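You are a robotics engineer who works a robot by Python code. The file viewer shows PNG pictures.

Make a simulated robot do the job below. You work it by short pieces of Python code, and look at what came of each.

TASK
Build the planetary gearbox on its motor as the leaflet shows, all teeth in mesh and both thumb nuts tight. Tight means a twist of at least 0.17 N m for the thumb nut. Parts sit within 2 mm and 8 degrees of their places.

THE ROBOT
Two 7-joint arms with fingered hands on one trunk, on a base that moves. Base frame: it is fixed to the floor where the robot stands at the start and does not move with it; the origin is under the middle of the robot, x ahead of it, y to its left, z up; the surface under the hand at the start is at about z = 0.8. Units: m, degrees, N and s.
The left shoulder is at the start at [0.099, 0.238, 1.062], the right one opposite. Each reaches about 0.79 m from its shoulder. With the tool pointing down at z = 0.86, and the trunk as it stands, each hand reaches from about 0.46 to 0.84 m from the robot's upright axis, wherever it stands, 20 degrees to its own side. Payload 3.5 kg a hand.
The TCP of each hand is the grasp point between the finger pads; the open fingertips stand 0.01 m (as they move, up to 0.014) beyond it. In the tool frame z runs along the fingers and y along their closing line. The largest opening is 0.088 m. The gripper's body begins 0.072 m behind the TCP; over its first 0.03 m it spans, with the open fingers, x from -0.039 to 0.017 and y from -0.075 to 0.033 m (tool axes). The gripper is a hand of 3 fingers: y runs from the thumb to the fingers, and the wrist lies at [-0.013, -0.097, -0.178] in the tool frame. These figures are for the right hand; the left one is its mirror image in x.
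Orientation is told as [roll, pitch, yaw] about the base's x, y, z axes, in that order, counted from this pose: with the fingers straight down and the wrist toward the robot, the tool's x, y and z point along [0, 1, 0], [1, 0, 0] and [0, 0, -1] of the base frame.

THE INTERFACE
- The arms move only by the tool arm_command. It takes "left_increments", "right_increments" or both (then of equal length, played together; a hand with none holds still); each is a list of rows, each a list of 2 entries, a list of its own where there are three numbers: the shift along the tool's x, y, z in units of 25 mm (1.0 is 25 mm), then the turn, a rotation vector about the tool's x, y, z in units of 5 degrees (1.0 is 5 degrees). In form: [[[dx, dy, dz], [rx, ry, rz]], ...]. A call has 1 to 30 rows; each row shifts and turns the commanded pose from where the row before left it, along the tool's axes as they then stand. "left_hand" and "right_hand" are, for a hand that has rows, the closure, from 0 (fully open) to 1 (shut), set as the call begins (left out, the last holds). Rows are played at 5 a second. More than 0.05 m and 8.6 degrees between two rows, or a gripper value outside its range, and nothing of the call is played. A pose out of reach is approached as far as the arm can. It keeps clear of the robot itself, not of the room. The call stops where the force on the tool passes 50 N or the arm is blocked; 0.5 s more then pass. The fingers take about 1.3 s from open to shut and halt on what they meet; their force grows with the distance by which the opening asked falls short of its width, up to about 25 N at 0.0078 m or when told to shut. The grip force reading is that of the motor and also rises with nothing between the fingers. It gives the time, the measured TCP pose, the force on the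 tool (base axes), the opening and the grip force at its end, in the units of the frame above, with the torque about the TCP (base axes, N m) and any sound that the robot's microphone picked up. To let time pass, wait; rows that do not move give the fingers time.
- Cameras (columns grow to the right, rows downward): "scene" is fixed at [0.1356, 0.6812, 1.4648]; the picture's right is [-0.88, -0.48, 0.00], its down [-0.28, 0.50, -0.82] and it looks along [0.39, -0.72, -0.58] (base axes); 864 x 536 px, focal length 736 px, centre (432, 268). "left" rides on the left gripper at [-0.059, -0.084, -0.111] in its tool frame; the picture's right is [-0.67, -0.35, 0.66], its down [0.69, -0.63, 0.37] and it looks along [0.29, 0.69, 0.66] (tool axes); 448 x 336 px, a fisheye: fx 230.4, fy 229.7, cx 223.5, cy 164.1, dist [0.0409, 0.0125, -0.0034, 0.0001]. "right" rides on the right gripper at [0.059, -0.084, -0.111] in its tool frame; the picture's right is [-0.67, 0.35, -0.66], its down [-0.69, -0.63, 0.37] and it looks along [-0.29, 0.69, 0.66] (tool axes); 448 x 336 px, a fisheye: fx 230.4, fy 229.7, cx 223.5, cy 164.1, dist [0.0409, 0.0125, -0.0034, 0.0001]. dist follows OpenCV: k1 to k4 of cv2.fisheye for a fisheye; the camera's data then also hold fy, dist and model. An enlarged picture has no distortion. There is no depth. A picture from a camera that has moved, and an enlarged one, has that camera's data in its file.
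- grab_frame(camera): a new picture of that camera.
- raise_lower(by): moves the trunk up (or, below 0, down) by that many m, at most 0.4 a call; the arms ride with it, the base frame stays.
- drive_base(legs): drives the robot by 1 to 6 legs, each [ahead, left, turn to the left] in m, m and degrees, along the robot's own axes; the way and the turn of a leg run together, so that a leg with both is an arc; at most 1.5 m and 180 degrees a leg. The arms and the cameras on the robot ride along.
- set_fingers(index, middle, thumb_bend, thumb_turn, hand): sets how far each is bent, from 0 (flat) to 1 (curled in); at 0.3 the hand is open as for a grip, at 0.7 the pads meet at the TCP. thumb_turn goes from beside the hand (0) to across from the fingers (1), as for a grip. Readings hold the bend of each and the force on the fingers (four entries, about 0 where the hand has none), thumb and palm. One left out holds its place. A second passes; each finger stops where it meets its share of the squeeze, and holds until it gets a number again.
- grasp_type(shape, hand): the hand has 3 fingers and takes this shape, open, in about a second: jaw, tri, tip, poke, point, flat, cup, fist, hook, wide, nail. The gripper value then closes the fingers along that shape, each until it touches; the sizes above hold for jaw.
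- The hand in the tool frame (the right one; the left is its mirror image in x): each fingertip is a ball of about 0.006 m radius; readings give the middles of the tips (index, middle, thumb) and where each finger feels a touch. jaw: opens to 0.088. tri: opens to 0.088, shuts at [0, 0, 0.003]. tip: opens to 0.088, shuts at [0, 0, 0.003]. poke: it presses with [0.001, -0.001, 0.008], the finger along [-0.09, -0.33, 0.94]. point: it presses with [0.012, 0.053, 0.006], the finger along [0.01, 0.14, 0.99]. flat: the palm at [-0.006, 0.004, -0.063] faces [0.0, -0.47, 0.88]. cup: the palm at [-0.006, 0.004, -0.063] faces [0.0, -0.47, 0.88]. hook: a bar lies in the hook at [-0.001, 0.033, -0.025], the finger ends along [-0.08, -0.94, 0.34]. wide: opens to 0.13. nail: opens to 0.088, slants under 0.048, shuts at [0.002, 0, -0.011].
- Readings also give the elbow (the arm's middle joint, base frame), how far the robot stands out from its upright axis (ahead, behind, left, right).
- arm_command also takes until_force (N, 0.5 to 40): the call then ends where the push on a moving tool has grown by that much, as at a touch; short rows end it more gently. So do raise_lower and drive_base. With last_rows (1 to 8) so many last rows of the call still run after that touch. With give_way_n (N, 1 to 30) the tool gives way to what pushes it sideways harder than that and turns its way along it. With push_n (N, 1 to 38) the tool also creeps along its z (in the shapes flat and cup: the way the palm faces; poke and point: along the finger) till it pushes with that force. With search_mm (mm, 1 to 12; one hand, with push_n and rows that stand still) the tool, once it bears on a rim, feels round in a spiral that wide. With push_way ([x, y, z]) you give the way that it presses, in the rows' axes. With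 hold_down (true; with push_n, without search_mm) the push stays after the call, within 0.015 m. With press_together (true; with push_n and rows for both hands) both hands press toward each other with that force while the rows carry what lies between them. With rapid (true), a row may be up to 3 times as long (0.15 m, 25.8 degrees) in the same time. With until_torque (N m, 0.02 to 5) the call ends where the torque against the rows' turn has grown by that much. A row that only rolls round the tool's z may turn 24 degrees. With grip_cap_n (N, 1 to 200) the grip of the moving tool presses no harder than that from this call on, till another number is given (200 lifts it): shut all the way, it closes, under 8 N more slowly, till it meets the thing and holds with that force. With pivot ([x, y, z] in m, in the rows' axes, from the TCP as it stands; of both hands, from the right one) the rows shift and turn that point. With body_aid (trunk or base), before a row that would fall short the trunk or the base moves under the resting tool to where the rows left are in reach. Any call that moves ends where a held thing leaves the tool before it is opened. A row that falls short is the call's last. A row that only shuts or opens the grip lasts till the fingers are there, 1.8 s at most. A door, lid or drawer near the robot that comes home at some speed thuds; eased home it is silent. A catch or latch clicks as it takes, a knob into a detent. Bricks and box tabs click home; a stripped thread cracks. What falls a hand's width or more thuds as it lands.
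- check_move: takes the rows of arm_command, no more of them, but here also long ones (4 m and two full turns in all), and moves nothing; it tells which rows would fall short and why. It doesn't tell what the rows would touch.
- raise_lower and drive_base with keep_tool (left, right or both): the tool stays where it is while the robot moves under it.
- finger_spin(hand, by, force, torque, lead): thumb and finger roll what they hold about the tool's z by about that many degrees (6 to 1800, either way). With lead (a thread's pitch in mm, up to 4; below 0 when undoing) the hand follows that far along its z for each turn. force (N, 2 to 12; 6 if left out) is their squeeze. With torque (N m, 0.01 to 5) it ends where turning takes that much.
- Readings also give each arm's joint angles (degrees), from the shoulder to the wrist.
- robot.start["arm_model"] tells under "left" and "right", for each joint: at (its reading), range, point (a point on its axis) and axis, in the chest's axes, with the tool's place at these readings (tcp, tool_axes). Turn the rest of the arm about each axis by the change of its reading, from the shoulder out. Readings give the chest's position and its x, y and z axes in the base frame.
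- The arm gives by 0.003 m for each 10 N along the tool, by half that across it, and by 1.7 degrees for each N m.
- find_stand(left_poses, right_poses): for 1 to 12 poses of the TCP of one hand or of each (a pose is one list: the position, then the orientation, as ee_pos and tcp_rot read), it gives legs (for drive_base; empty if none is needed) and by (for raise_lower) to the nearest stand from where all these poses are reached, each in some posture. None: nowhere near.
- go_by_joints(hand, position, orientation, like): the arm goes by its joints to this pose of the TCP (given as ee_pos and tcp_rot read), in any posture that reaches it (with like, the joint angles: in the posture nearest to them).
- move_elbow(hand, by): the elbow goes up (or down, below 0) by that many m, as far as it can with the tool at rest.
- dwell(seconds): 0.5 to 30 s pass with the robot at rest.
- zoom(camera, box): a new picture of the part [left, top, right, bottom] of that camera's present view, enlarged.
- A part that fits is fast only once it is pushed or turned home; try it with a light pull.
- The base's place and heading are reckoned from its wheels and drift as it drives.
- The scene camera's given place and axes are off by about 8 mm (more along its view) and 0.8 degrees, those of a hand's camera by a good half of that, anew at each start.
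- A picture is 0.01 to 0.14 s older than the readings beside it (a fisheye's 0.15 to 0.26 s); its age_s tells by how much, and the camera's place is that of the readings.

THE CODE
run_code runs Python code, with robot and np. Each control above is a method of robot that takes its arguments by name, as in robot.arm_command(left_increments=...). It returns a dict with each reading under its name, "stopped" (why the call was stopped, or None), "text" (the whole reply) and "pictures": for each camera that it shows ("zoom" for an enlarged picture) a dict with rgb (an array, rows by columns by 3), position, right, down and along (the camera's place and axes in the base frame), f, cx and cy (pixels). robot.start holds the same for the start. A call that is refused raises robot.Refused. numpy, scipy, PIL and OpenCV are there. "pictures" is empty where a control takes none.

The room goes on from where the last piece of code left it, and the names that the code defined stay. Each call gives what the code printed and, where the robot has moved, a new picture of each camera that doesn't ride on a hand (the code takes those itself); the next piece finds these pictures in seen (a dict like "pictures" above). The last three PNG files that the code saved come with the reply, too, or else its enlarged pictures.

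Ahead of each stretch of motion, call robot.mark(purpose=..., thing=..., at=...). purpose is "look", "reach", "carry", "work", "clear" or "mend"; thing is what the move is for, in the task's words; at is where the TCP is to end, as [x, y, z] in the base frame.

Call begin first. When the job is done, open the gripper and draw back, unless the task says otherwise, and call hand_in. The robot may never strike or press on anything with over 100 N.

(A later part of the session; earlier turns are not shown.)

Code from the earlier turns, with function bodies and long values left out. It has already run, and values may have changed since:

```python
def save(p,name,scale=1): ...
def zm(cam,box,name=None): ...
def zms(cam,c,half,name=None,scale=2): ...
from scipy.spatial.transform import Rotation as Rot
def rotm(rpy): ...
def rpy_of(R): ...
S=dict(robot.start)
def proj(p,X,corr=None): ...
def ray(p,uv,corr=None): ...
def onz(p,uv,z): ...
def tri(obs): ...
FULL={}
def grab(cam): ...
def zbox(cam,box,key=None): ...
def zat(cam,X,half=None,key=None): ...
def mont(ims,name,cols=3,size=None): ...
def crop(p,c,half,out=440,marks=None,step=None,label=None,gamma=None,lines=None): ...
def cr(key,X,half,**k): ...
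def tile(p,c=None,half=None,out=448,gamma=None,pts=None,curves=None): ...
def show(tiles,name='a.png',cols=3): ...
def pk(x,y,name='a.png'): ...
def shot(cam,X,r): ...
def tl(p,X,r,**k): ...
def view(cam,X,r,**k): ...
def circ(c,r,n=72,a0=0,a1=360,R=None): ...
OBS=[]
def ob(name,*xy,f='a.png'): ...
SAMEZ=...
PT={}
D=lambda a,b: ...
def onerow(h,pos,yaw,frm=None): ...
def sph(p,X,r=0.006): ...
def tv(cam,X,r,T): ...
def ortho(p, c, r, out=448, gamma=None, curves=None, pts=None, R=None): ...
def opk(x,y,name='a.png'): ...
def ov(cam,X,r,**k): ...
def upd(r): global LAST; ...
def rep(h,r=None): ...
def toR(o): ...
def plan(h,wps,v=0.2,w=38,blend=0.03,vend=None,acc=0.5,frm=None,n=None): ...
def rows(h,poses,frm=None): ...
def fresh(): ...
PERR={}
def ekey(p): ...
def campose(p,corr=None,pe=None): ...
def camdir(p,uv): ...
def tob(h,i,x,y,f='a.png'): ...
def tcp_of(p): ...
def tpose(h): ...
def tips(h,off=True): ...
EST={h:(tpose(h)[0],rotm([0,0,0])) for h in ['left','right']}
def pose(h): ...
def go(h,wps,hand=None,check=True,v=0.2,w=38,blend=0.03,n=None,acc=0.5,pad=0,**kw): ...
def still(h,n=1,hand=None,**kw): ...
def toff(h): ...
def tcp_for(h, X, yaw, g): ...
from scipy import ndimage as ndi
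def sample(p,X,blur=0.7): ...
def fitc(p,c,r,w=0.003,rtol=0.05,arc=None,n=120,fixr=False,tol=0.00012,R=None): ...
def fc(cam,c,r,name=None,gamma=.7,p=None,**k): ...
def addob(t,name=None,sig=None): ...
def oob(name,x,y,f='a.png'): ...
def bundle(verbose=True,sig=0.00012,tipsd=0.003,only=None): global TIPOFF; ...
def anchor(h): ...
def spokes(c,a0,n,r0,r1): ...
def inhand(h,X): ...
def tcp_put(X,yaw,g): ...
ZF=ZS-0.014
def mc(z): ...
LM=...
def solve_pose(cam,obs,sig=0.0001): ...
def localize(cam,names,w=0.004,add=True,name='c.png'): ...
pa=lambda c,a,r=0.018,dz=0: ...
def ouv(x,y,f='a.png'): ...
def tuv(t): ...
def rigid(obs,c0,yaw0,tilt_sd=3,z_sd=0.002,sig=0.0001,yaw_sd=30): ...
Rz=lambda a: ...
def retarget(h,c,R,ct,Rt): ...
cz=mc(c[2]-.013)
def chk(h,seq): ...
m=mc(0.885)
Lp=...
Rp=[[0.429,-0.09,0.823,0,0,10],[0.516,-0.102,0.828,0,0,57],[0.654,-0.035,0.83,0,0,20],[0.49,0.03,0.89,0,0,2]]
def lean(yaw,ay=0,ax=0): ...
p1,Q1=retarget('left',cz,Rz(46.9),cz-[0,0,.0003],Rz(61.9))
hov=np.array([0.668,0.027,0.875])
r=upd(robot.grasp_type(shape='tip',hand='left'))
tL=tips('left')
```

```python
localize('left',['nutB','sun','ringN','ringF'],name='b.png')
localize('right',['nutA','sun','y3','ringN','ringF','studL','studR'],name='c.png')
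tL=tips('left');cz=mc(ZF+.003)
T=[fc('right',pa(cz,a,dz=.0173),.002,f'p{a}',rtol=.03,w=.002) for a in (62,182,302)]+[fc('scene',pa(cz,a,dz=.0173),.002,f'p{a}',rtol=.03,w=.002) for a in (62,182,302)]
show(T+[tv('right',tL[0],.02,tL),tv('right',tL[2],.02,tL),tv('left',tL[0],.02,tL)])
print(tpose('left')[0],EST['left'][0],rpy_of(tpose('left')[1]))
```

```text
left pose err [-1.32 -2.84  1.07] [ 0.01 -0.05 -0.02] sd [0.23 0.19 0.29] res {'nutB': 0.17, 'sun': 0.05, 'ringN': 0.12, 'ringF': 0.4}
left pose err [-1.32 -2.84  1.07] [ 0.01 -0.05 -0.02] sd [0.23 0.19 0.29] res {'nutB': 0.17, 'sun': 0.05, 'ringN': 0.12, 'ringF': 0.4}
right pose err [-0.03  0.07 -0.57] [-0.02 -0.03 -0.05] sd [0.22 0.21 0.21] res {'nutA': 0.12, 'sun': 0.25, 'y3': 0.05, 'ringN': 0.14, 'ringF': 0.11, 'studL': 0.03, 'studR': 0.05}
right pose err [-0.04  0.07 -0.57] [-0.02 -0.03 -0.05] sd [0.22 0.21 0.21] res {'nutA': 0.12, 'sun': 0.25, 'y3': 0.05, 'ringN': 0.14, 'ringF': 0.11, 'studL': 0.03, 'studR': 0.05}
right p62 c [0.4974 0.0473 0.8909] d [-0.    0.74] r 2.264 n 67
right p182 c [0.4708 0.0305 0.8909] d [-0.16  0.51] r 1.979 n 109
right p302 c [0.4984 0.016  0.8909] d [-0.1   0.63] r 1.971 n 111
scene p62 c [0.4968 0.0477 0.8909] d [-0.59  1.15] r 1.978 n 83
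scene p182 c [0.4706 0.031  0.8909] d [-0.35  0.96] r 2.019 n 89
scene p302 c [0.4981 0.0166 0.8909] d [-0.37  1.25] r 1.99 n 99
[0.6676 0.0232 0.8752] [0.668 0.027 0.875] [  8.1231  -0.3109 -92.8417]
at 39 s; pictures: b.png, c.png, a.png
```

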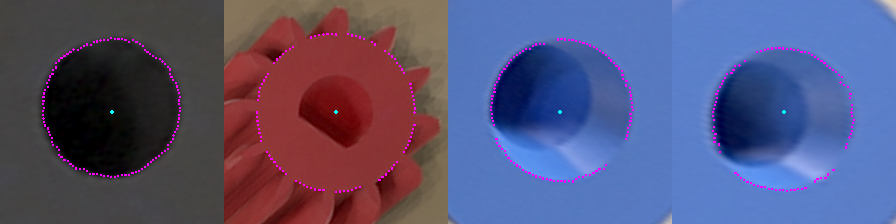

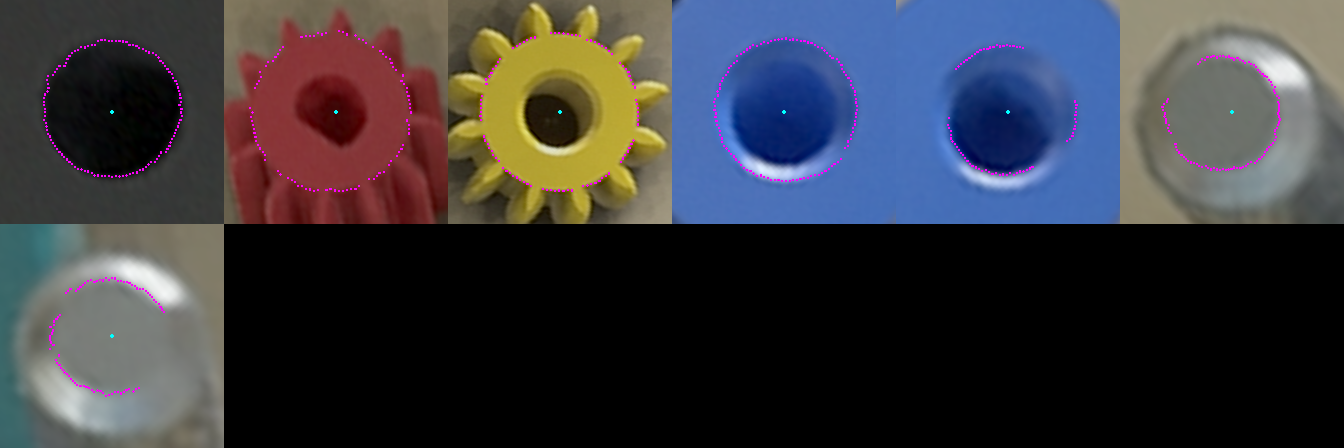

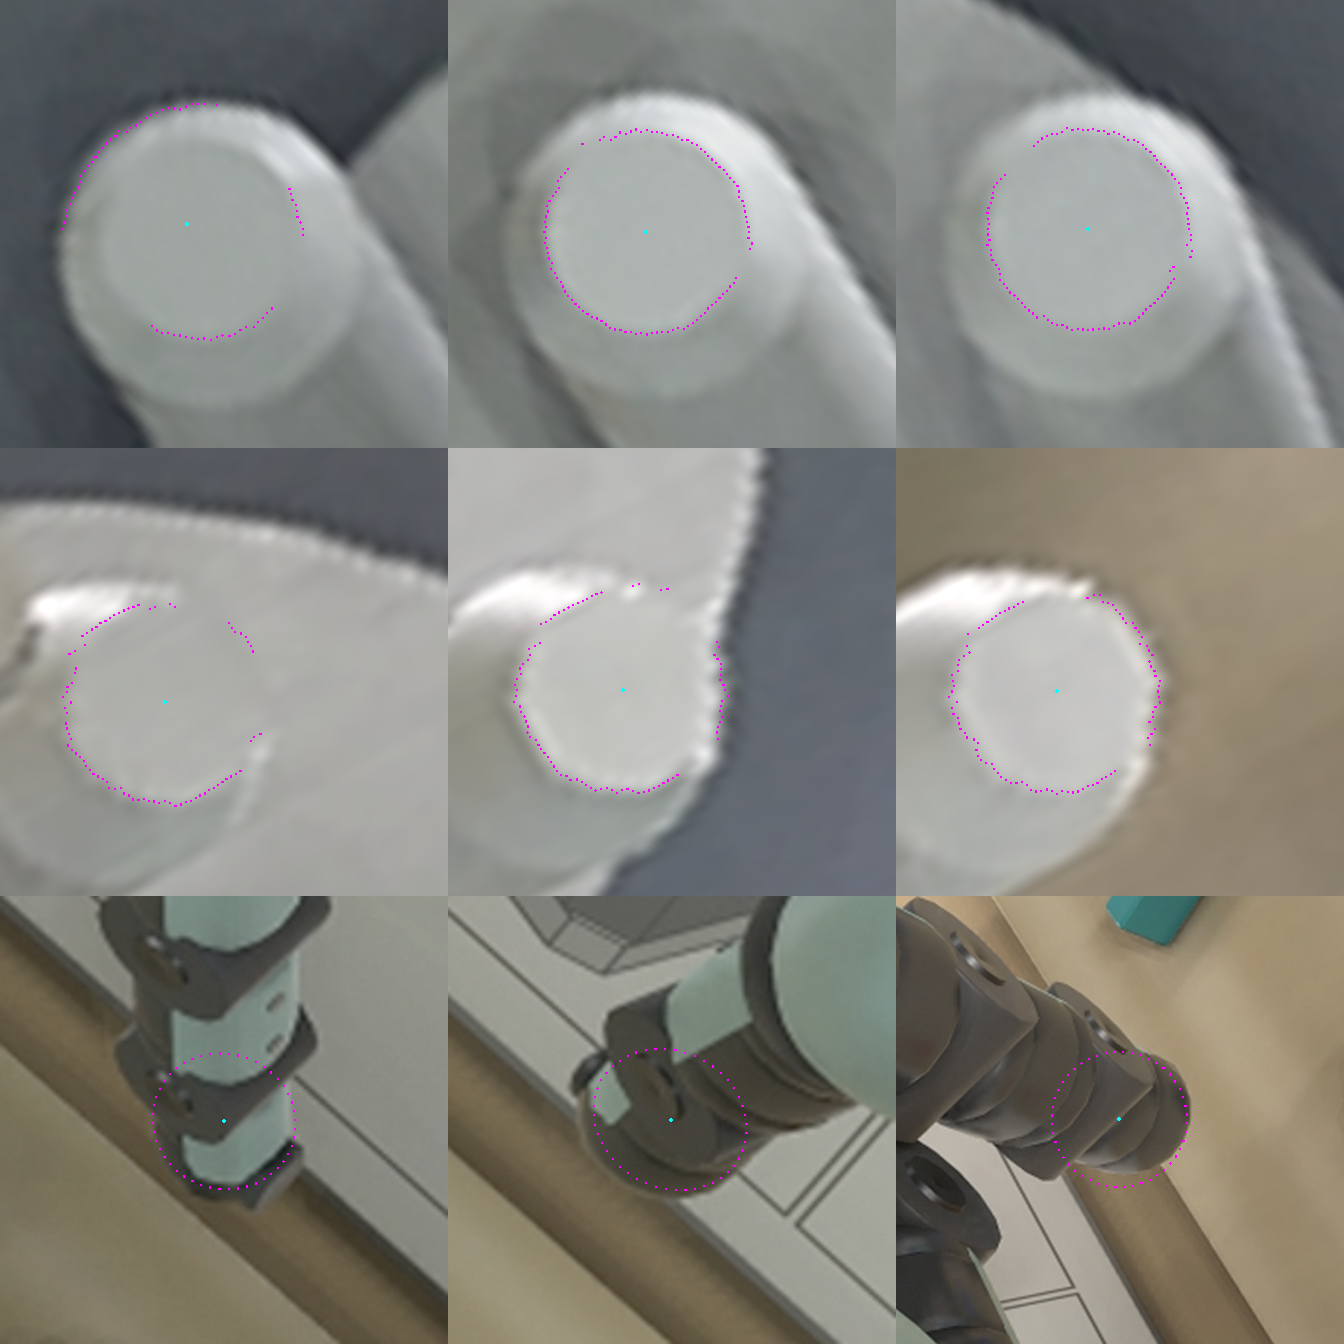

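```python
oob('qA',202,240)
for t,n in zip(T[1:],['qB','qC','qA','qB','qC']): addob(t,n)
SAMEZ.append(['qA','qB','qC'])
tob('left',0,228,1128);tob('left',2,660,1125);tob('left',0,1128,1110)
bundle(2,only=['qA','qB','qC','sun','studL','studR','shaft','nutB'])
print(D('studL','studR'),D('qA','qB'),D('qA','qC'),D('qB','qC'))
print(tpose('left')[0],EST['left'][0],S['left_ee_pos'],mc(0),(PT['qA']+PT['qB']+PT['qC'])/3)
```

```text
cost 91.4 tipoff [ 1.5569 -0.1639  2.5843] [0.4332 0.669  2.1566]
scene [-2.36 -3.06 15.85] [-0.12 -0.42 -0.7 ] sd [1.58 1.94 2.01] [0.06 0.09 0.06]
left [-1.75 -5.   -8.5 ] [-0.04 -0.4   0.1 ] sd [1.44 0.83 1.62] [0.08 0.07 0.08]
right [-2.66 -2.83  6.69] [-0.2   0.28 -0.04] sd [1.46 0.9  1.71] [0.09 0.08 0.08]
left [0.3117 0.2549 1.1938] [-0.   -0.05  0.61] [-0.01 -0.05  0.  ]
left [ 0.3999 -0.0129  1.0055] [0.13 0.45 0.46] [-0.02 -0.06  0.01]
left [0.4772 0.0884 1.0124] [-0.04 -0.28 -1.27] [ 0.04  0.14 -0.01]
left [0.484  0.0877 0.9433] [-1.04  0.6   0.15] [ 0.05  0.01 -0.04]
left [0.4845 0.088  0.9397] [ 0.15 -0.81  1.18] [-0.05 -0.09  0.02]
left [0.5992 0.1142 0.9753] [ 0.23 -0.6   0.57] [-0.01 -0.02  0.03]
right [ 0.3657 -0.0373  1.2629] [ 0.05 -0.03 -0.49] [ 0.02 -0.   -0.05]
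right [ 0.3658 -0.0373  1.2629] [-0.07  0.11 -0.24] [-0.01 -0.   -0.02]
right [ 0.3658 -0.0372  1.2629] [-0.48  0.4  -0.88] [-0.05 -0.08  0.02]
right [ 0.3661 -0.0375  1.2625] [0.63 1.38 0.1 ] [ 0.05  0.01 -0.06]
right [ 0.3663 -0.036   1.2628] [ 0.44 -0.34 -0.39] [-0.04  0.03  0.04]
right [ 0.3664 -0.036   1.2628] [-0.16 -0.63  0.14] [-0.01  0.02  0.06]
tip res [0.5, 0.2, 0.5, 0.7, 0.7, 0.8, 0.8, 1.5, 0.6, 0.1, 1.4, 0.6, 0.4, 0.4, 0.4, 0.4, 0.4, 0.2, 0.7, 0.4, 0.3, 0.5, 0.1, 0.4, 0.7, 0.8, 1.0]
nutB [ 0.6566 -0.0352  0.8286] sd [0.7 0.4 2.2] res r0.17 l0.10 l0.03 r0.02 l0.02 r0.05 l0.04 r0.06 l0.09
qA [0.4991 0.0472 0.8894] sd [0.7 0.4 2.2] res r0.02 s0.03
qB [0.4729 0.0305 0.8894] sd [0.7 0.4 2.2] res r0.05 s0.05
qC [0.5004 0.0162 0.8894] sd [0.7 0.4 2.2] res r0.02 s0.02
shaft [0.491  0.0309 0.8836] sd [0.6 0.4 2.2] res s0.06 l0.36 r0.20 s0.18 l0.26 r0.23
studL [0.4896 0.0716 0.9076] sd [0.7 0.4 2.2] res l0.15 r0.02 s0.06 l0.12 r0.28 l0.02 r0.04 l0.03 r0.30 r0.02
studR [ 0.4923 -0.0102  0.9075] sd [0.6 0.3 2.2] res l0.15 r0.10 s0.18 r0.09 r0.04 l0.05 r0.16 r0.08
sun [0.6772 0.0249 0.8214] sd [0.7 0.4 2.2] res l0.05 r0.14 l0.05 l0.13 l0.03 l0.06 r0.07
81.79639779175652 31.084367108999928 31.0945519129605 31.0399604922629
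[0.6692 0.0255 0.8747] [0.668 0.027 0.875] [0.6693, 0.025, 0.8739] [0.4909 0.0307 0.    ] [0.4908 0.0313 0.8894]
at 39 s; pictures: none, as the robot has not moved
```

```python
def ekey(p):
    if p['cam']=='scene': return None
    if '_k' not in p:
        k=(p['cam'],)+tuple(np.round(p['position'],4));best=0.00035
        for q in PERR:
            if q[0]==p['cam']:
                d=np.linalg.norm(np.array(q[1:])-p['position'])
                if d<best: best,k=d,q
        p['_k']=k
    return p['_k']
for o in OBS: o[1]['_k']=None if o[1]['cam']=='scene' else (o[1]['cam'],)+tuple(np.round(o[1]['position'],4))
ZS=PT['shaft'][2];ZF=ZS-0.014
def gearcurves(c,a0,h=0.012,R=np.eye(3)):
    L=[circ(c,.00707,48,R=R)]
    for k in range(12):
        u=R@pa([0,0,0],a0+30*k,1.);L.append(np.array([np.array(c)+u*.0104-R[:,2]*z for z in np.linspace(.0015,h-.0015,10)]));L.append(np.array([np.array(c)+u*r for r in np.linspace(.007,.009,5)]))
    return L
pS=shot('left',PT['sun']-[0,0,.005],.016)
t0=tl(pS,PT['sun']-[0,0,.005],.016,curves=gearcurves(PT['sun'],147),gamma=.7)
anchor('left')
Rg=lean(-93,8);X=pa(PT['sun'],177,.0039,-.004)
tg=tcp_for('left',X,Rg,[0.0003,-0.0005,0.003]);print(tg)
go('left',[(tg+[0,0,.025],Rg),(tg,Rg)],v=0.06,hand=0.6,pad=2)
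fresh();localize('left',['nutB','sun','ringN','ringF'],name='b.png');tL=tips('left');print(tL,tL[[0,2]].mean(0)-X)
show([t0,tv('left',PT['sun'],.03,tL),tv('right',PT['sun'],.03,tL)])
```

```text
[0.6738 0.0245 0.8231]
7 rows t=43.8 stop=None pos=[0.6725, 0.0244, 0.8222] rot=[8.0, -0.2, -92.8] F=[-0.4, 0.8, 0.0] M=[0.0, 0.03, 0.03] w=0.0335 grip=0.0 ff=[0.1, 0.1, 0.1, 0.0, 0.1, 0.1]
   tips=[[-0.0005, 0.0239, 0.0046], [0.0067, -0.0035, -0.0407], [0.0006, -0.0243, 0.0028]] q=[82.6, 17.6, -27.7, 40.7, 102.2, -92.9, -43.4]
left pose err [ 0.01 -0.21  1.11] [-0.    0.    0.06] sd [0.2  0.27 0.27] res {'nutB': 0.13, 'sun': 0.08, 'ringF': 0.04}
left pose err [ 0.01 -0.21  1.11] [-0.    0.    0.06] sd [0.2  0.27 0.27] res {'nutB': 0.13, 'sun': 0.08, 'ringF': 0.04}
[[0.6713 0.0008 0.8159]
 [0.6734 0.0284 0.8616]
 [0.6745 0.0489 0.8176]] [-0.0005 -0.0003 -0.0007]
at 44 s; pictures: scene, b.png, a.png
```

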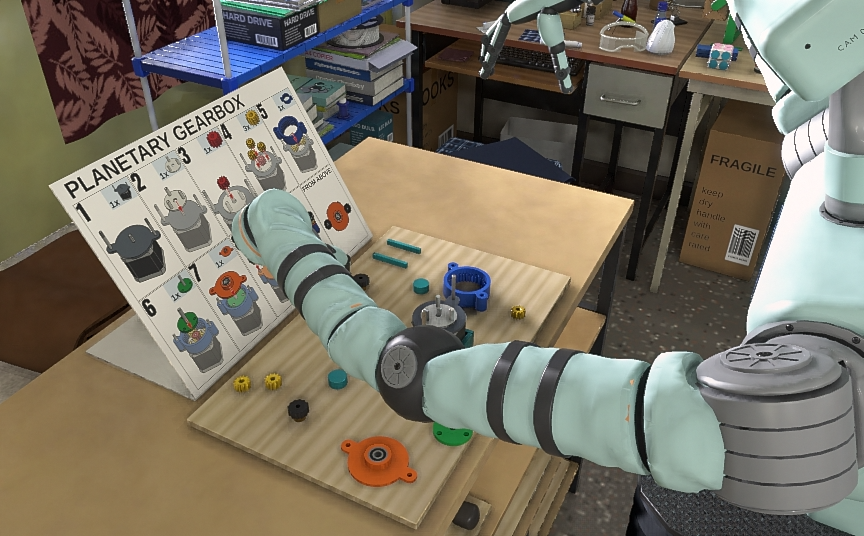

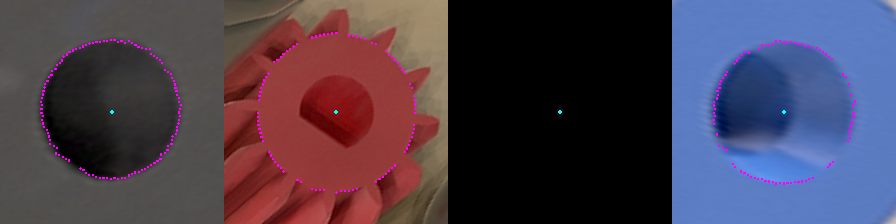

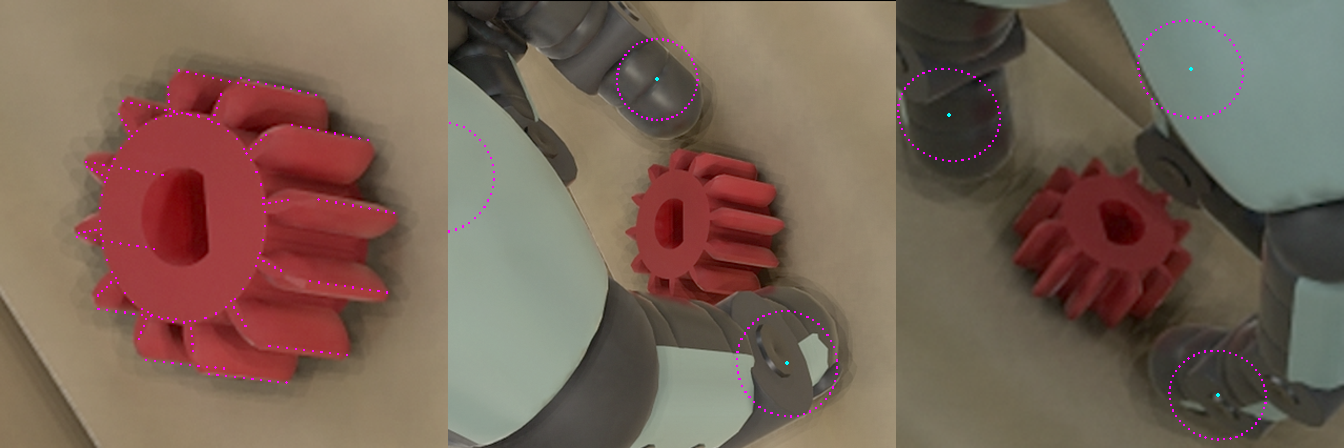

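```python
anchor('left')
r=still('left',1,hand=1.0,grip_cap_n=8);print(S.get('left_touch'))
upd(robot.dwell(seconds=0.5));rep('left');print(S.get('left_touch'))
fresh();localize('left',['nutB','ringF'],name='b.png',add=False);tL=tips('left');print(tL)
pS=shot('left',PT['sun']-[0,0,.005],.02)
show([tl(pS,PT['sun']-[0,0,.005],.016,curves=gearcurves(PT['sun'],147),gamma=.7),tv('left',PT['sun'],.03,tL),tv('right',PT['sun'],.03,tL)])
```

```text
t=45.5 stop=None pos=[0.6725, 0.0243, 0.8223] rot=[8.0, -0.2, -92.8] F=[-0.2, 0.2, -0.1] M=[-0.02, 0.01, -0.01] w=0.0153 grip=7.8 ff=[7.8, 0.1, 0.0, 0.1, 7.5, 0.0]
   tips=[[-0.0012, 0.0122, 0.003], [0.0073, -0.0031, -0.0457], [0.0004, -0.0138, 0.0019]] q=[82.7, 17.6, -27.7, 40.7, 102.2, -92.9, -43.3]
[[-0.0015, 0.0092, 0.0032], None, [-0.0002, -0.0101, 0.0019]]
t=46.0 stop=None pos=[0.6726, 0.0243, 0.8223] rot=[8.0, -0.2, -92.8] F=[0.5, 0.3, -0.1] M=[0.01, -0.01, -0.01] w=0.0153 grip=8.2 ff=[7.8, 0.0, 0.1, 0.0, 7.5, 0.0]
   tips=[[-0.0012, 0.0122, 0.003], [0.0068, -0.0028, -0.048], [0.0004, -0.0138, 0.0019]] q=[82.7, 17.6, -27.7, 40.7, 102.2, -92.9, -43.3]
[[-0.0015, 0.0089, 0.003], None, [0.0003, -0.0102, 0.0021]]
left pose err [ 0.13 -0.39  0.75] [-0.03  0.04  0.03] sd [0.23 0.4  0.32] res {'nutB': 0.01, 'ringF': 0.02}
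left pose err [ 0.13 -0.39  0.75] [-0.03  0.04  0.03] sd [0.23 0.4  0.32] res {'nutB': 0.01, 'ringF': 0.01}
[[0.6711 0.0123 0.8172]
 [0.6727 0.0275 0.8687]
 [0.6738 0.0382 0.8183]]
at 46 s; pictures: scene, b.png, a.png
```

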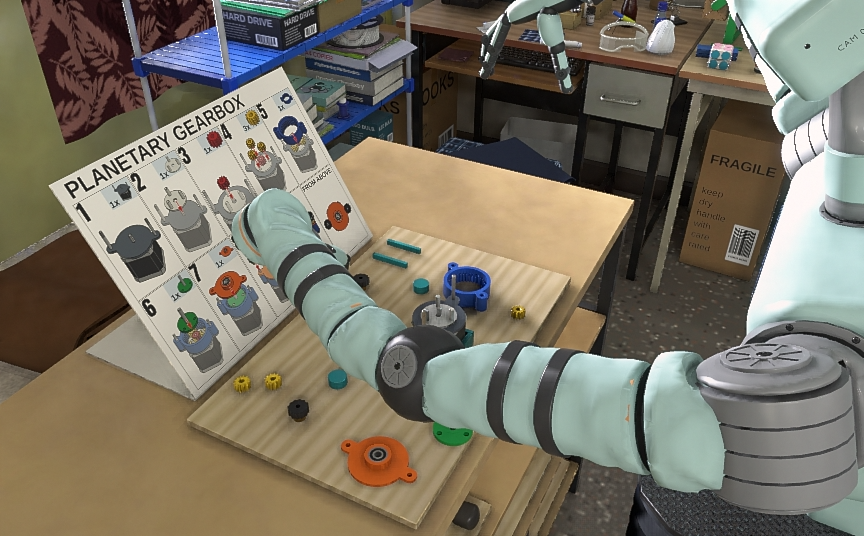

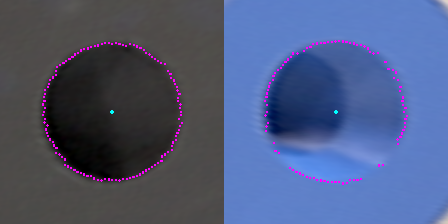

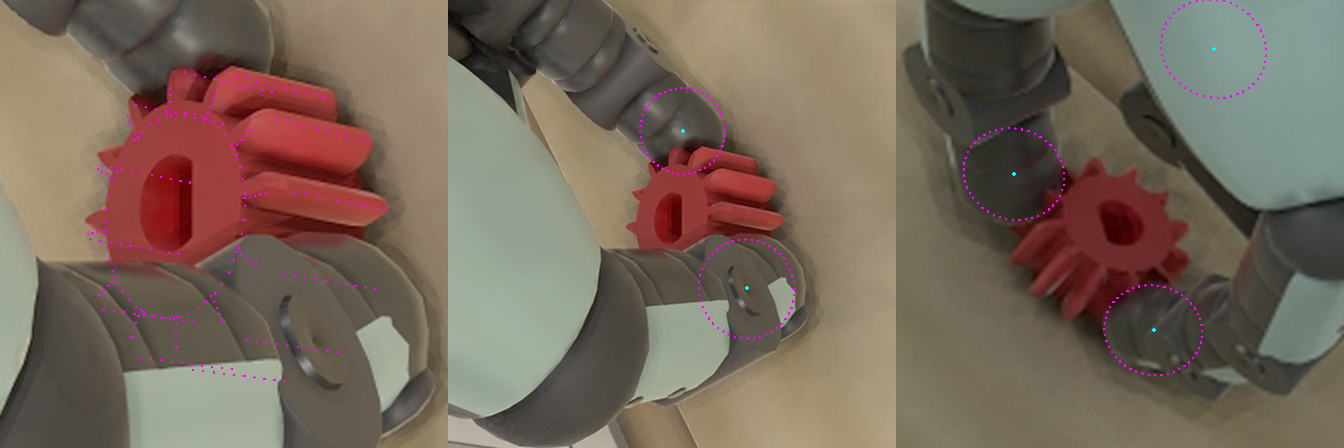

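```python
anchor('left')
t=fc('left',PT['sun'],.00707,'s',w=.002,rtol=.01)
cS=t['cc'];p0=EST['left'][0]
hz=mc(ZS+.015)
p1,Q1=retarget('left',cS,Rz(147),hz,Rz(271.9))
robot.mark(purpose='carry',thing='sun gear',at=[float(x) for x in p1-[0,0,.012]])
go('left',[(p0+[-.003,0,.045],lean(-88,8)),(np.array([0.58,0.025,0.945]),lean(-28,8)),(p1+[0,0,.04],Q1),(p1,Q1)],v=0.16,w=41,blend=.03,pad=2)
fresh();localize('left',['ringN','ringF','y3','nutB','studR','studL'],name='b.png')
localize('right',['nutA','y3','ringN','ringF','studR'],name='c.png',w=.002)
tL=tips('left')
pS=shot('left',hz-[0,0,.005],.02)
show([tl(pS,hz-[0,0,.005],.016,curves=gearcurves(hz,271.9),gamma=.7),view('left',hz,.05),view('right',hz,.04),view('scene',hz,.05),fc('left',hz,.00707,'s',w=.002,rtol=.02),tile(FULL['left'],half=224)])
```

```text
left s c [0.6767 0.024  0.8214] d [-0.52 -0.93] r 6.917 n 70
22 rows t=50.7 stop=None pos=[0.4912, 0.0283, 0.8999] rot=[8.0, 0.0, 31.7] F=[0.0, -0.7, -0.5] M=[-0.02, -0.01, -0.02] w=0.0132 grip=8.2 ff=[8.1, 0.1, 0.1, 0.0, 7.4, 0.0]
   tips=[[0.0005, 0.0108, 0.0027], [0.0074, -0.0025, -0.049], [-0.0012, -0.0141, 0.0038]] q=[117.8, 33.1, -91.4, 104.9, 120.4, -124.1, 167.1]
left pose err [-1.46  1.16  1.53] [-0.01 -0.04 -0.07] sd [0.1  0.11 0.12] res {'ringN': 0.16, 'ringF': 0.13, 'y3': 0.18, 'nutB': 0.26, 'studR': 0.13, 'studL': 0.29}
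left pose err [-1.46  1.16  1.55] [-0.   -0.04 -0.07] sd [0.1  0.11 0.12] res {'ringN': 0.16, 'ringF': 0.13, 'y3': 0.17, 'nutB': 0.25, 'studR': 0.13, 'studL': 0.32}
right pose err [-5.09 -2.3   1.25] [ 0.15 -0.71 -0.16] sd [0.83 0.33 0.49] res {'nutA': 0.15, 'y3': 0.45, 'ringN': 1.05, 'ringF': 2.45, 'studR': 0.29}
right pose err [-5.54 -2.34  0.81] [ 0.14 -0.87 -0.12] sd [0.92 0.34 0.48] res {'nutA': 0.15, 'y3': 0.45, 'ringN': 0.57, 'ringF': 0.72, 'studR': 0.35}
left s c [0.49   0.03   0.8986] d [-0.94 -0.69] r 6.817 n 56
at 51 s; pictures: scene, b.png, c.png, a.png
```

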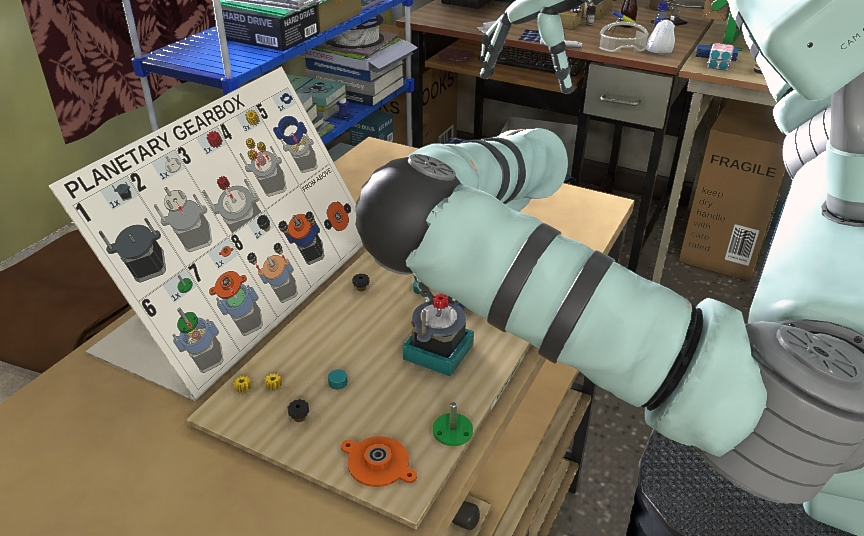

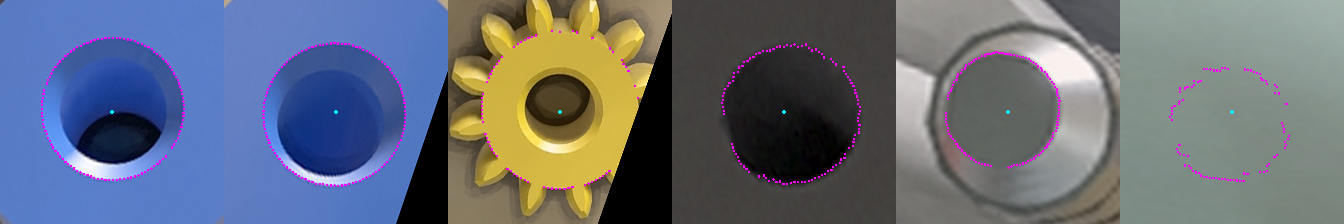

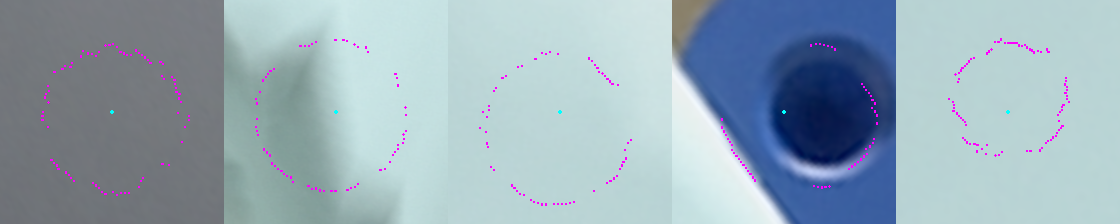

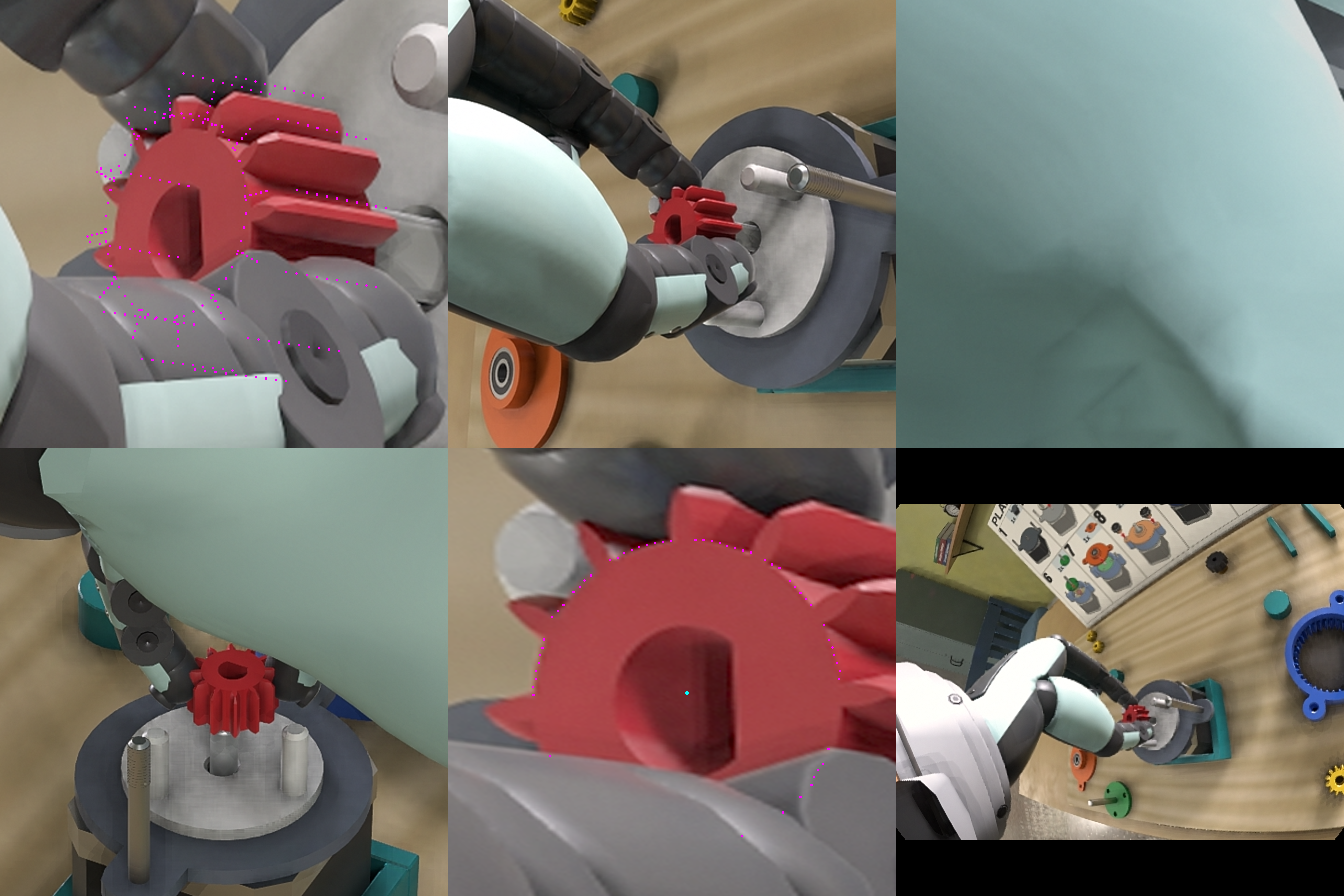

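```python
kL,kR=ekey(FULL['left']),ekey(FULL['right'])
last=[i for i,o in enumerate(OBS)][-12:]
print([(OBS[i][0],OBS[i][1]['cam']) for i in last])
while OBS[-1][1]['cam']=='right': OBS.pop()
assert OBS[-1][0]=='studL';OBS.pop()
PERR.pop(kR,None)
OBS[:]=[o for o in OBS if not(o[0]=='nutB' and ekey(o[1])==kL)]
def contrast(p,cc,E):
    if len(E)<8: return 0
    u=E-cc;u/=np.linalg.norm(u,axis=1)[:,None];a,_=sample(p,E+u*.00025);b,_=sample(p,E-u*.00025);return float(np.median(np.linalg.norm(a-b,axis=1)))
def localize(cam,names,w=0.004,add=True,name='c.png'):
    H,W=FULL[cam]['rgb'].shape[:2]
    names=[n for n in names if 6<proj(FULL[cam],PT[n])[0]<W-6 and 6<proj(FULL[cam],PT[n])[1]<H-6]
    pics={n:shot(cam,PT[n],(LM[n]+w)*1.25) for n in names}
    for ww in (w,0.0008):
        obs=[];tt=[]
        for n in names:
            cc,rr,E=fitc(pics[n],PT[n],LM[n],w=ww,rtol=0 if ww<w else .02,fixr=LM[n]<.002)
            ok=len(E)>55 and contrast(pics[n],cc,E)>7 and abs(rr/LM[n]-1)<.06
            if ok: obs.append((n,pics[n],proj(pics[n],cc)))
            if ww<w: tt.append((n,cc,rr,E if ok else E[:0]))
        if not obs: print('no landmarks');return
        rs=solve_pose(cam,obs)
    if add: OBS.extend(o for o,r in zip(obs,rs) if r<0.0005)
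    show([ortho(pics[n],PT[n],LM[n]*1.3+.001,out=160,gamma=.7,curves=[E],pts=[PT[n]]) for n,cc,rr,E in tt],name,cols=8)
localize('left',['ringN','ringF','y3','studR','y1','y2'],name='b.png',add=False)
TL=fc('left',hz,.00707,'s',w=.002,rtol=.0,fixr=True);TSc=fc('scene',hz,.00707,'s',w=.002,rtol=.0,fixr=True)
c,e=tri([tuv(TL),tuv(TSc)]);print(c,(c-hz)*1000,e)
pL=shot('left',c-[0,0,.005],.016);pSc=shot('scene',c,.016)
show([tl(pL,c-[0,0,.005],.014,curves=gearcurves(c,271.9),gamma=.7,out=660),tl(pSc,c-[0,0,.008],.018,curves=gearcurves(c,271.9)+[circ(mc(z),.003) for z in (ZS-.001,ZF+.003)],gamma=.7,out=660),ortho(pL,c,.012,out=660,gamma=.7,curves=[TL['cc']*0+circ(c,.00707)]),ortho(pSc,c,.012,out=660,gamma=.7,curves=[circ(c,.00707)])],cols=2)
```

```text
[('nutB', 'left'), ('sun', 'left'), ('ringF', 'left'), ('ringN', 'left'), ('ringF', 'left'), ('y3', 'left'), ('nutB', 'left'), ('studR', 'left'), ('studL', 'left'), ('nutA', 'right'), ('y3', 'right'), ('studR', 'right')]
left pose err [-1.67  0.93  1.88] [0.22 0.02 0.02] sd [0.09 0.1  0.17] res {'ringN': 0.04, 'studR': 0.04, 'y1': 0.03, 'y2': 0.05}
left pose err [-1.67  0.93  1.88] [0.22 0.02 0.02] sd [0.09 0.1  0.17] res {'ringN': 0.04, 'studR': 0.04, 'y1': 0.02, 'y2': 0.04}
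left s c [0.4896 0.0302 0.8986] d [-1.31 -0.52] r 7.07 n 48
scene s c [0.4895 0.0293 0.8986] d [-1.46 -1.44] r 7.07 n 63
[0.4894 0.0297 0.899 ] [-1.5556 -1.0139  0.4062] [0.00013563733220923842, 0.0001356373322092993]
at 51 s; pictures: b.png, a.png
```

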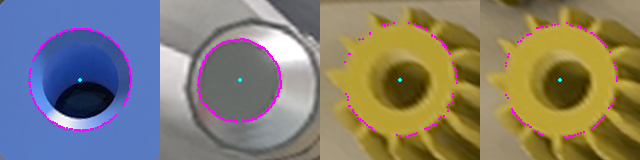

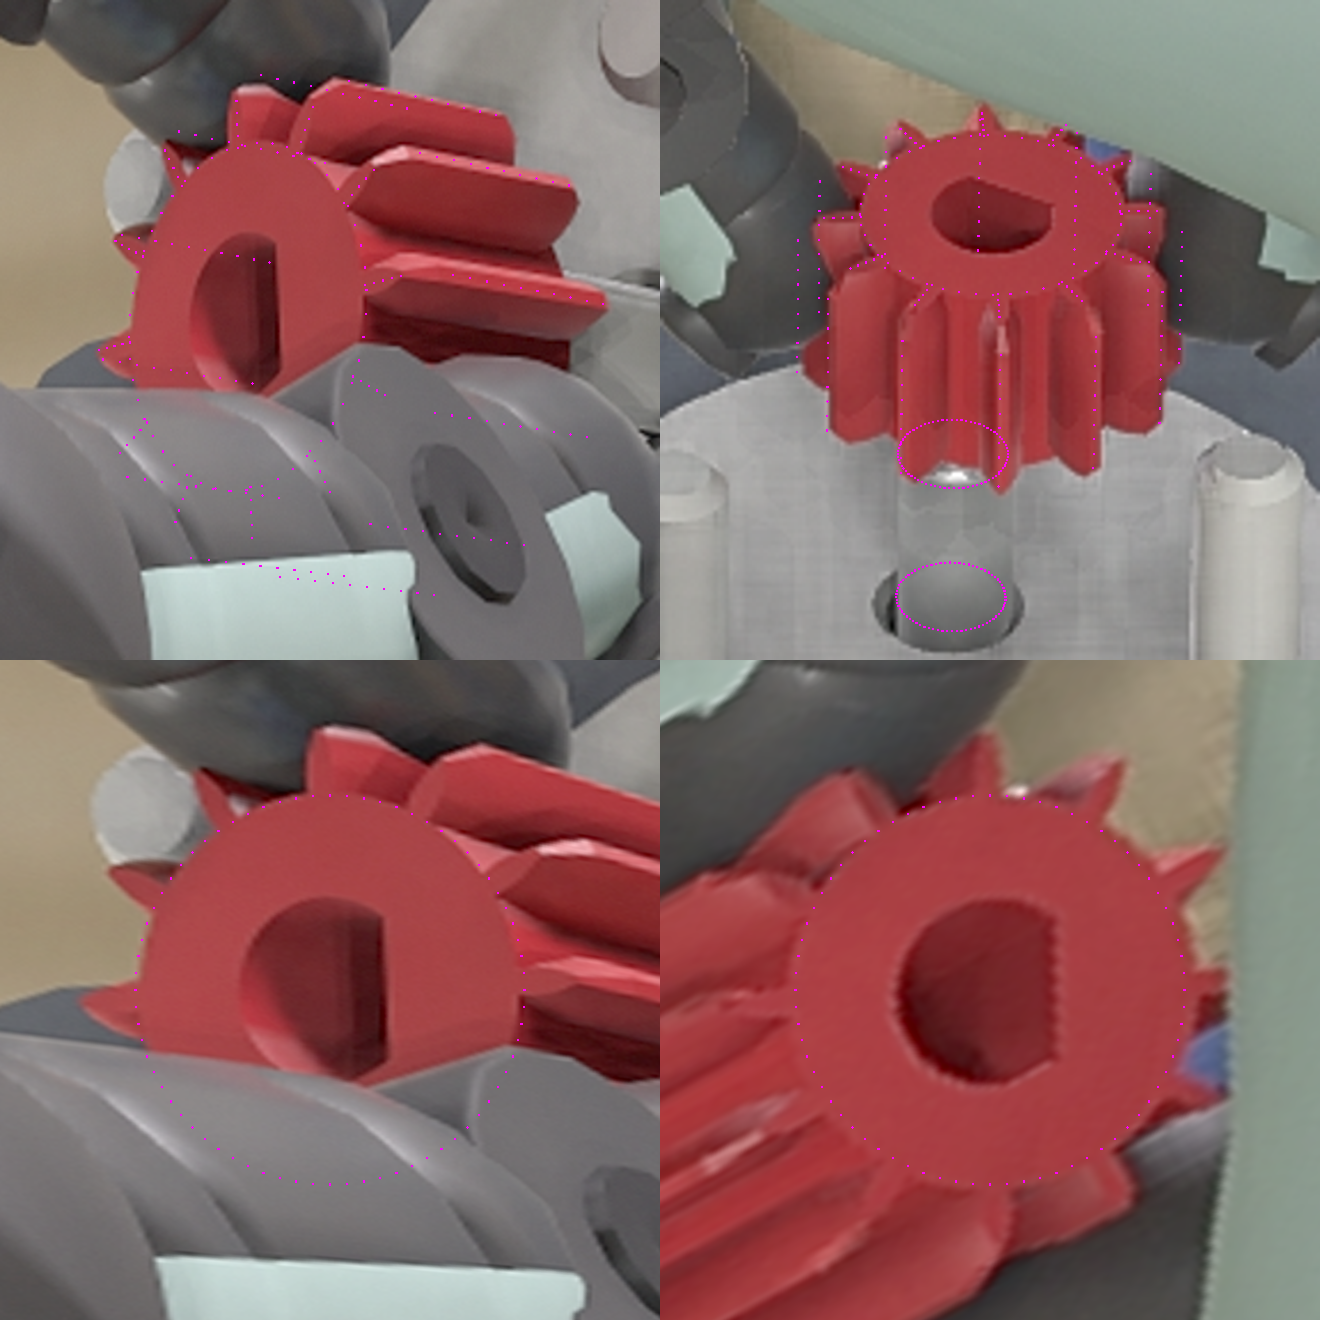

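```python
anchor('left')
p1,Q1=retarget('left',c,Rz(0),mc(c[2]-.0007),Rz(0))
r=go('left',[(p1,Q1),(p1-[0,0,.0142],Q1)],v=0.012,blend=.0005,until_force=4,pad=2);print(S.get('left_mean force'))
fresh();localize('left',['ringN','ringF','y3','studR','y1','y2'],name='b.png',add=False)
hz=mc(ZF+.015)
TL=fc('left',hz,.00707,'s',w=.002,rtol=.0,fixr=True);TSc=fc('scene',hz,.00707,'s',w=.002,rtol=.0,fixr=True)
c,e=tri([tuv(TL),tuv(TSc)]);print(c,(c-hz)*1000,e)
show([view('left',hz,.02,gamma=.7),view('scene',hz,.03,gamma=.7),TL])
```

```text
9 rows t=52.7 stop=None pos=[0.4921, 0.0295, 0.8841] rot=[8.0, 0.0, 31.7] F=[0.5, -0.3, 0.6] M=[0.01, -0.02, 0.0] w=0.0133 grip=8.2 ff=[8.3, 0.0, 0.0, 0.0, 7.9, 0.1]
   tips=[[0.0005, 0.0108, 0.0027], [0.0074, -0.0025, -0.049], [-0.0006, -0.0139, 0.0023]] q=[116.1, 32.5, -92.1, 104.7, 118.2, -123.2, 167.2]
[0.08, -0.39, 0.1]
left pose err [-0.94  0.53  1.78] [ 0.12 -0.   -0.01] sd [0.08 0.1  0.16] res {'ringN': 0.03, 'studR': 0.03, 'y1': 0.02, 'y2': 0.02}
left pose err [-0.94  0.54  1.81] [ 0.11  0.   -0.01] sd [0.08 0.1  0.16] res {'ringN': 0.03, 'studR': 0.03, 'y1': 0.01, 'y2': 0.02}
left s c [0.4913 0.0314 0.8846] d [0.31 0.7 ] r 7.07 n 63
scene s c [0.4908 0.0302 0.8846] d [-0.12 -0.45] r 7.07 n 47
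[0.4908 0.0307 0.8851] [-0.1075  0.024   0.5006] [0.0002778436648191, 0.00027784366481909697]
at 53 s; pictures: scene, b.png, a.png
```

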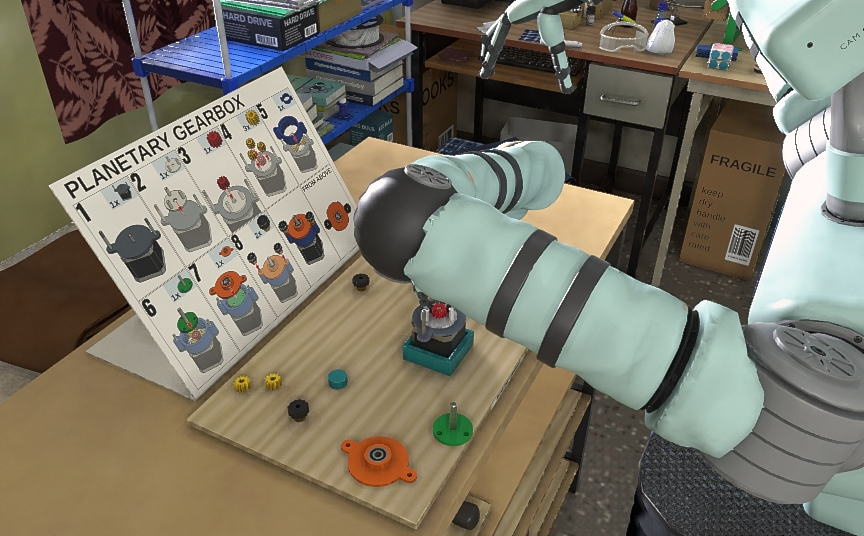

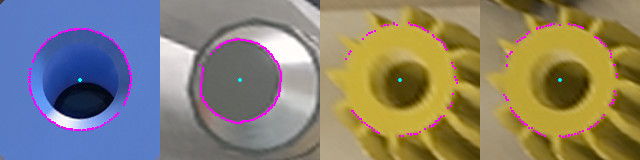

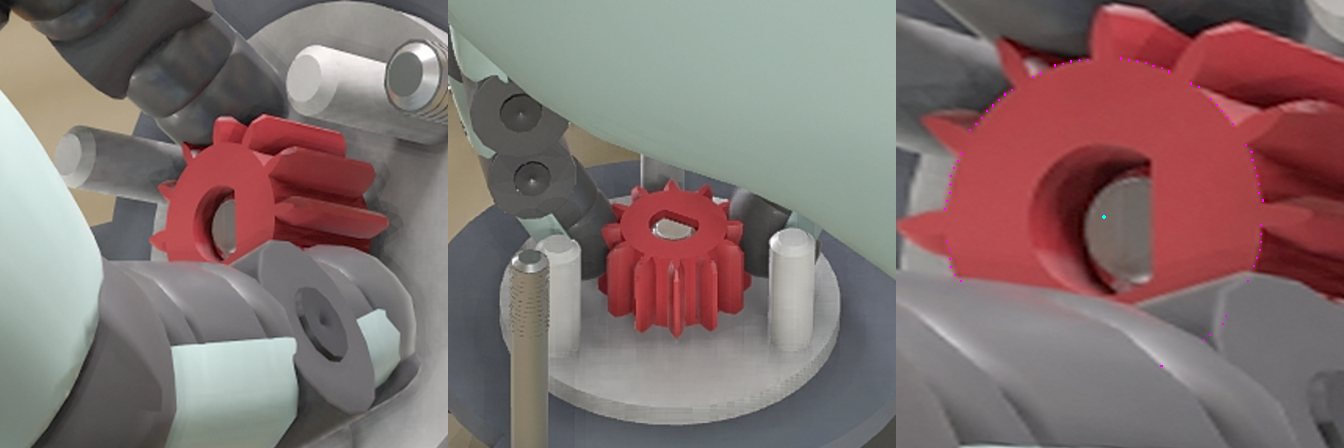

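```python
def toothphase(p,c,R=np.eye(3),arc=None):
    a=np.radians(np.arange(0,360,1.));u=np.c_[np.cos(a),np.sin(a),0*a]@R.T
    ref,_=sample(p,c+np.array([.0055,.0062])[None,:,None]*u[:,None,:]);top=np.median(ref.reshape(-1,3),0)
    valid=np.linalg.norm(ref-top,axis=-1).max(1)<12
    I,ok=sample(p,c+np.linspace(.0074,.0083,5)[None,:,None]*u[:,None,:])
    s=np.exp(-(np.linalg.norm(I-top,axis=-1)/6)**2).mean(1);w=ndi.minimum_filter1d(valid.astype(float),9,mode='wrap')
    if arc is not None: w=w*(((np.degrees(a)-arc[0])%360)<(arc[1]-arc[0]))
    s=s-(s*w).sum()/w.sum();z=(w*s*np.exp(12j*a)).sum()
    return float(np.degrees(np.angle(z))/12%30),float(abs(z)/w.sum())
PH={};tt=[]
for n,cl in [('y1',['scene','left']),('y2',['scene','left']),('y3',['left'])]:
    for cam in cl:
        p=shot(cam,PT[n],.016);cc,rr,E=fitc(p,PT[n],.00707,w=.001,rtol=0,fixr=True);ph=toothphase(p,cc);print(n,cam,ph,(cc-PT[n])*1000);PH[n]=ph[0]
        tt.append(tl(p,PT[n]-[0,0,.005],.016,curves=gearcurves(cc,ph[0]),gamma=.7))
for n,o in [('y3',[q for q in OBS if q[0]=='y3']),('y2',[q for q in OBS if q[0]=='y2'])]:
    for q in o:
        if q[1]['cam']!='scene': print(n,q[1]['cam'],toothphase(q[1],onz(q[1],q[2],PT[n][2])))
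print('sun',toothphase(TL['p'],TL['cc']),toothphase(TSc['p'],TSc['cc']))
show(tt)
```

```text
y1 scene (24.462984530191648, 0.04533477506004619) [ 0.2282 -0.0442  0.    ]
y1 left (24.674028901121382, 0.00407574305956574) [-0.071   0.0079  0.    ]
y2 scene (26.387654655492177, 0.047190481731623685) [ 0.0702 -0.0747  0.    ]
y2 left (26.641018090902136, 0.007182989638876881) [ 0.039  -0.1542  0.    ]
y3 left (13.468130854373682, 0.09192580030191848) [0.0811 0.1184 0.    ]
y3 right (12.119641030694916, 0.05166179826204633)
y3 left (12.539470368928534, 0.11487076306191911)
y3 right (12.264977443088567, 0.05263280872875854)
y3 right (12.168195219661724, 0.057787652091651265)
y3 left (12.8908391577161, 0.09221281092896152)
y2 left (27.063706855083243, 0.01674933632053971)
y2 right (26.909337045098514, 0.04076085061756693)
y2 left (26.78942662438411, 0.04811159591239316)
y2 left (26.05179497522351, 0.055240291424315226)
sun (3.4673676997041674, 0.02410302010791423) (28.3716047183516, 0.03235789826011523)
at 53 s; pictures: a.png
```

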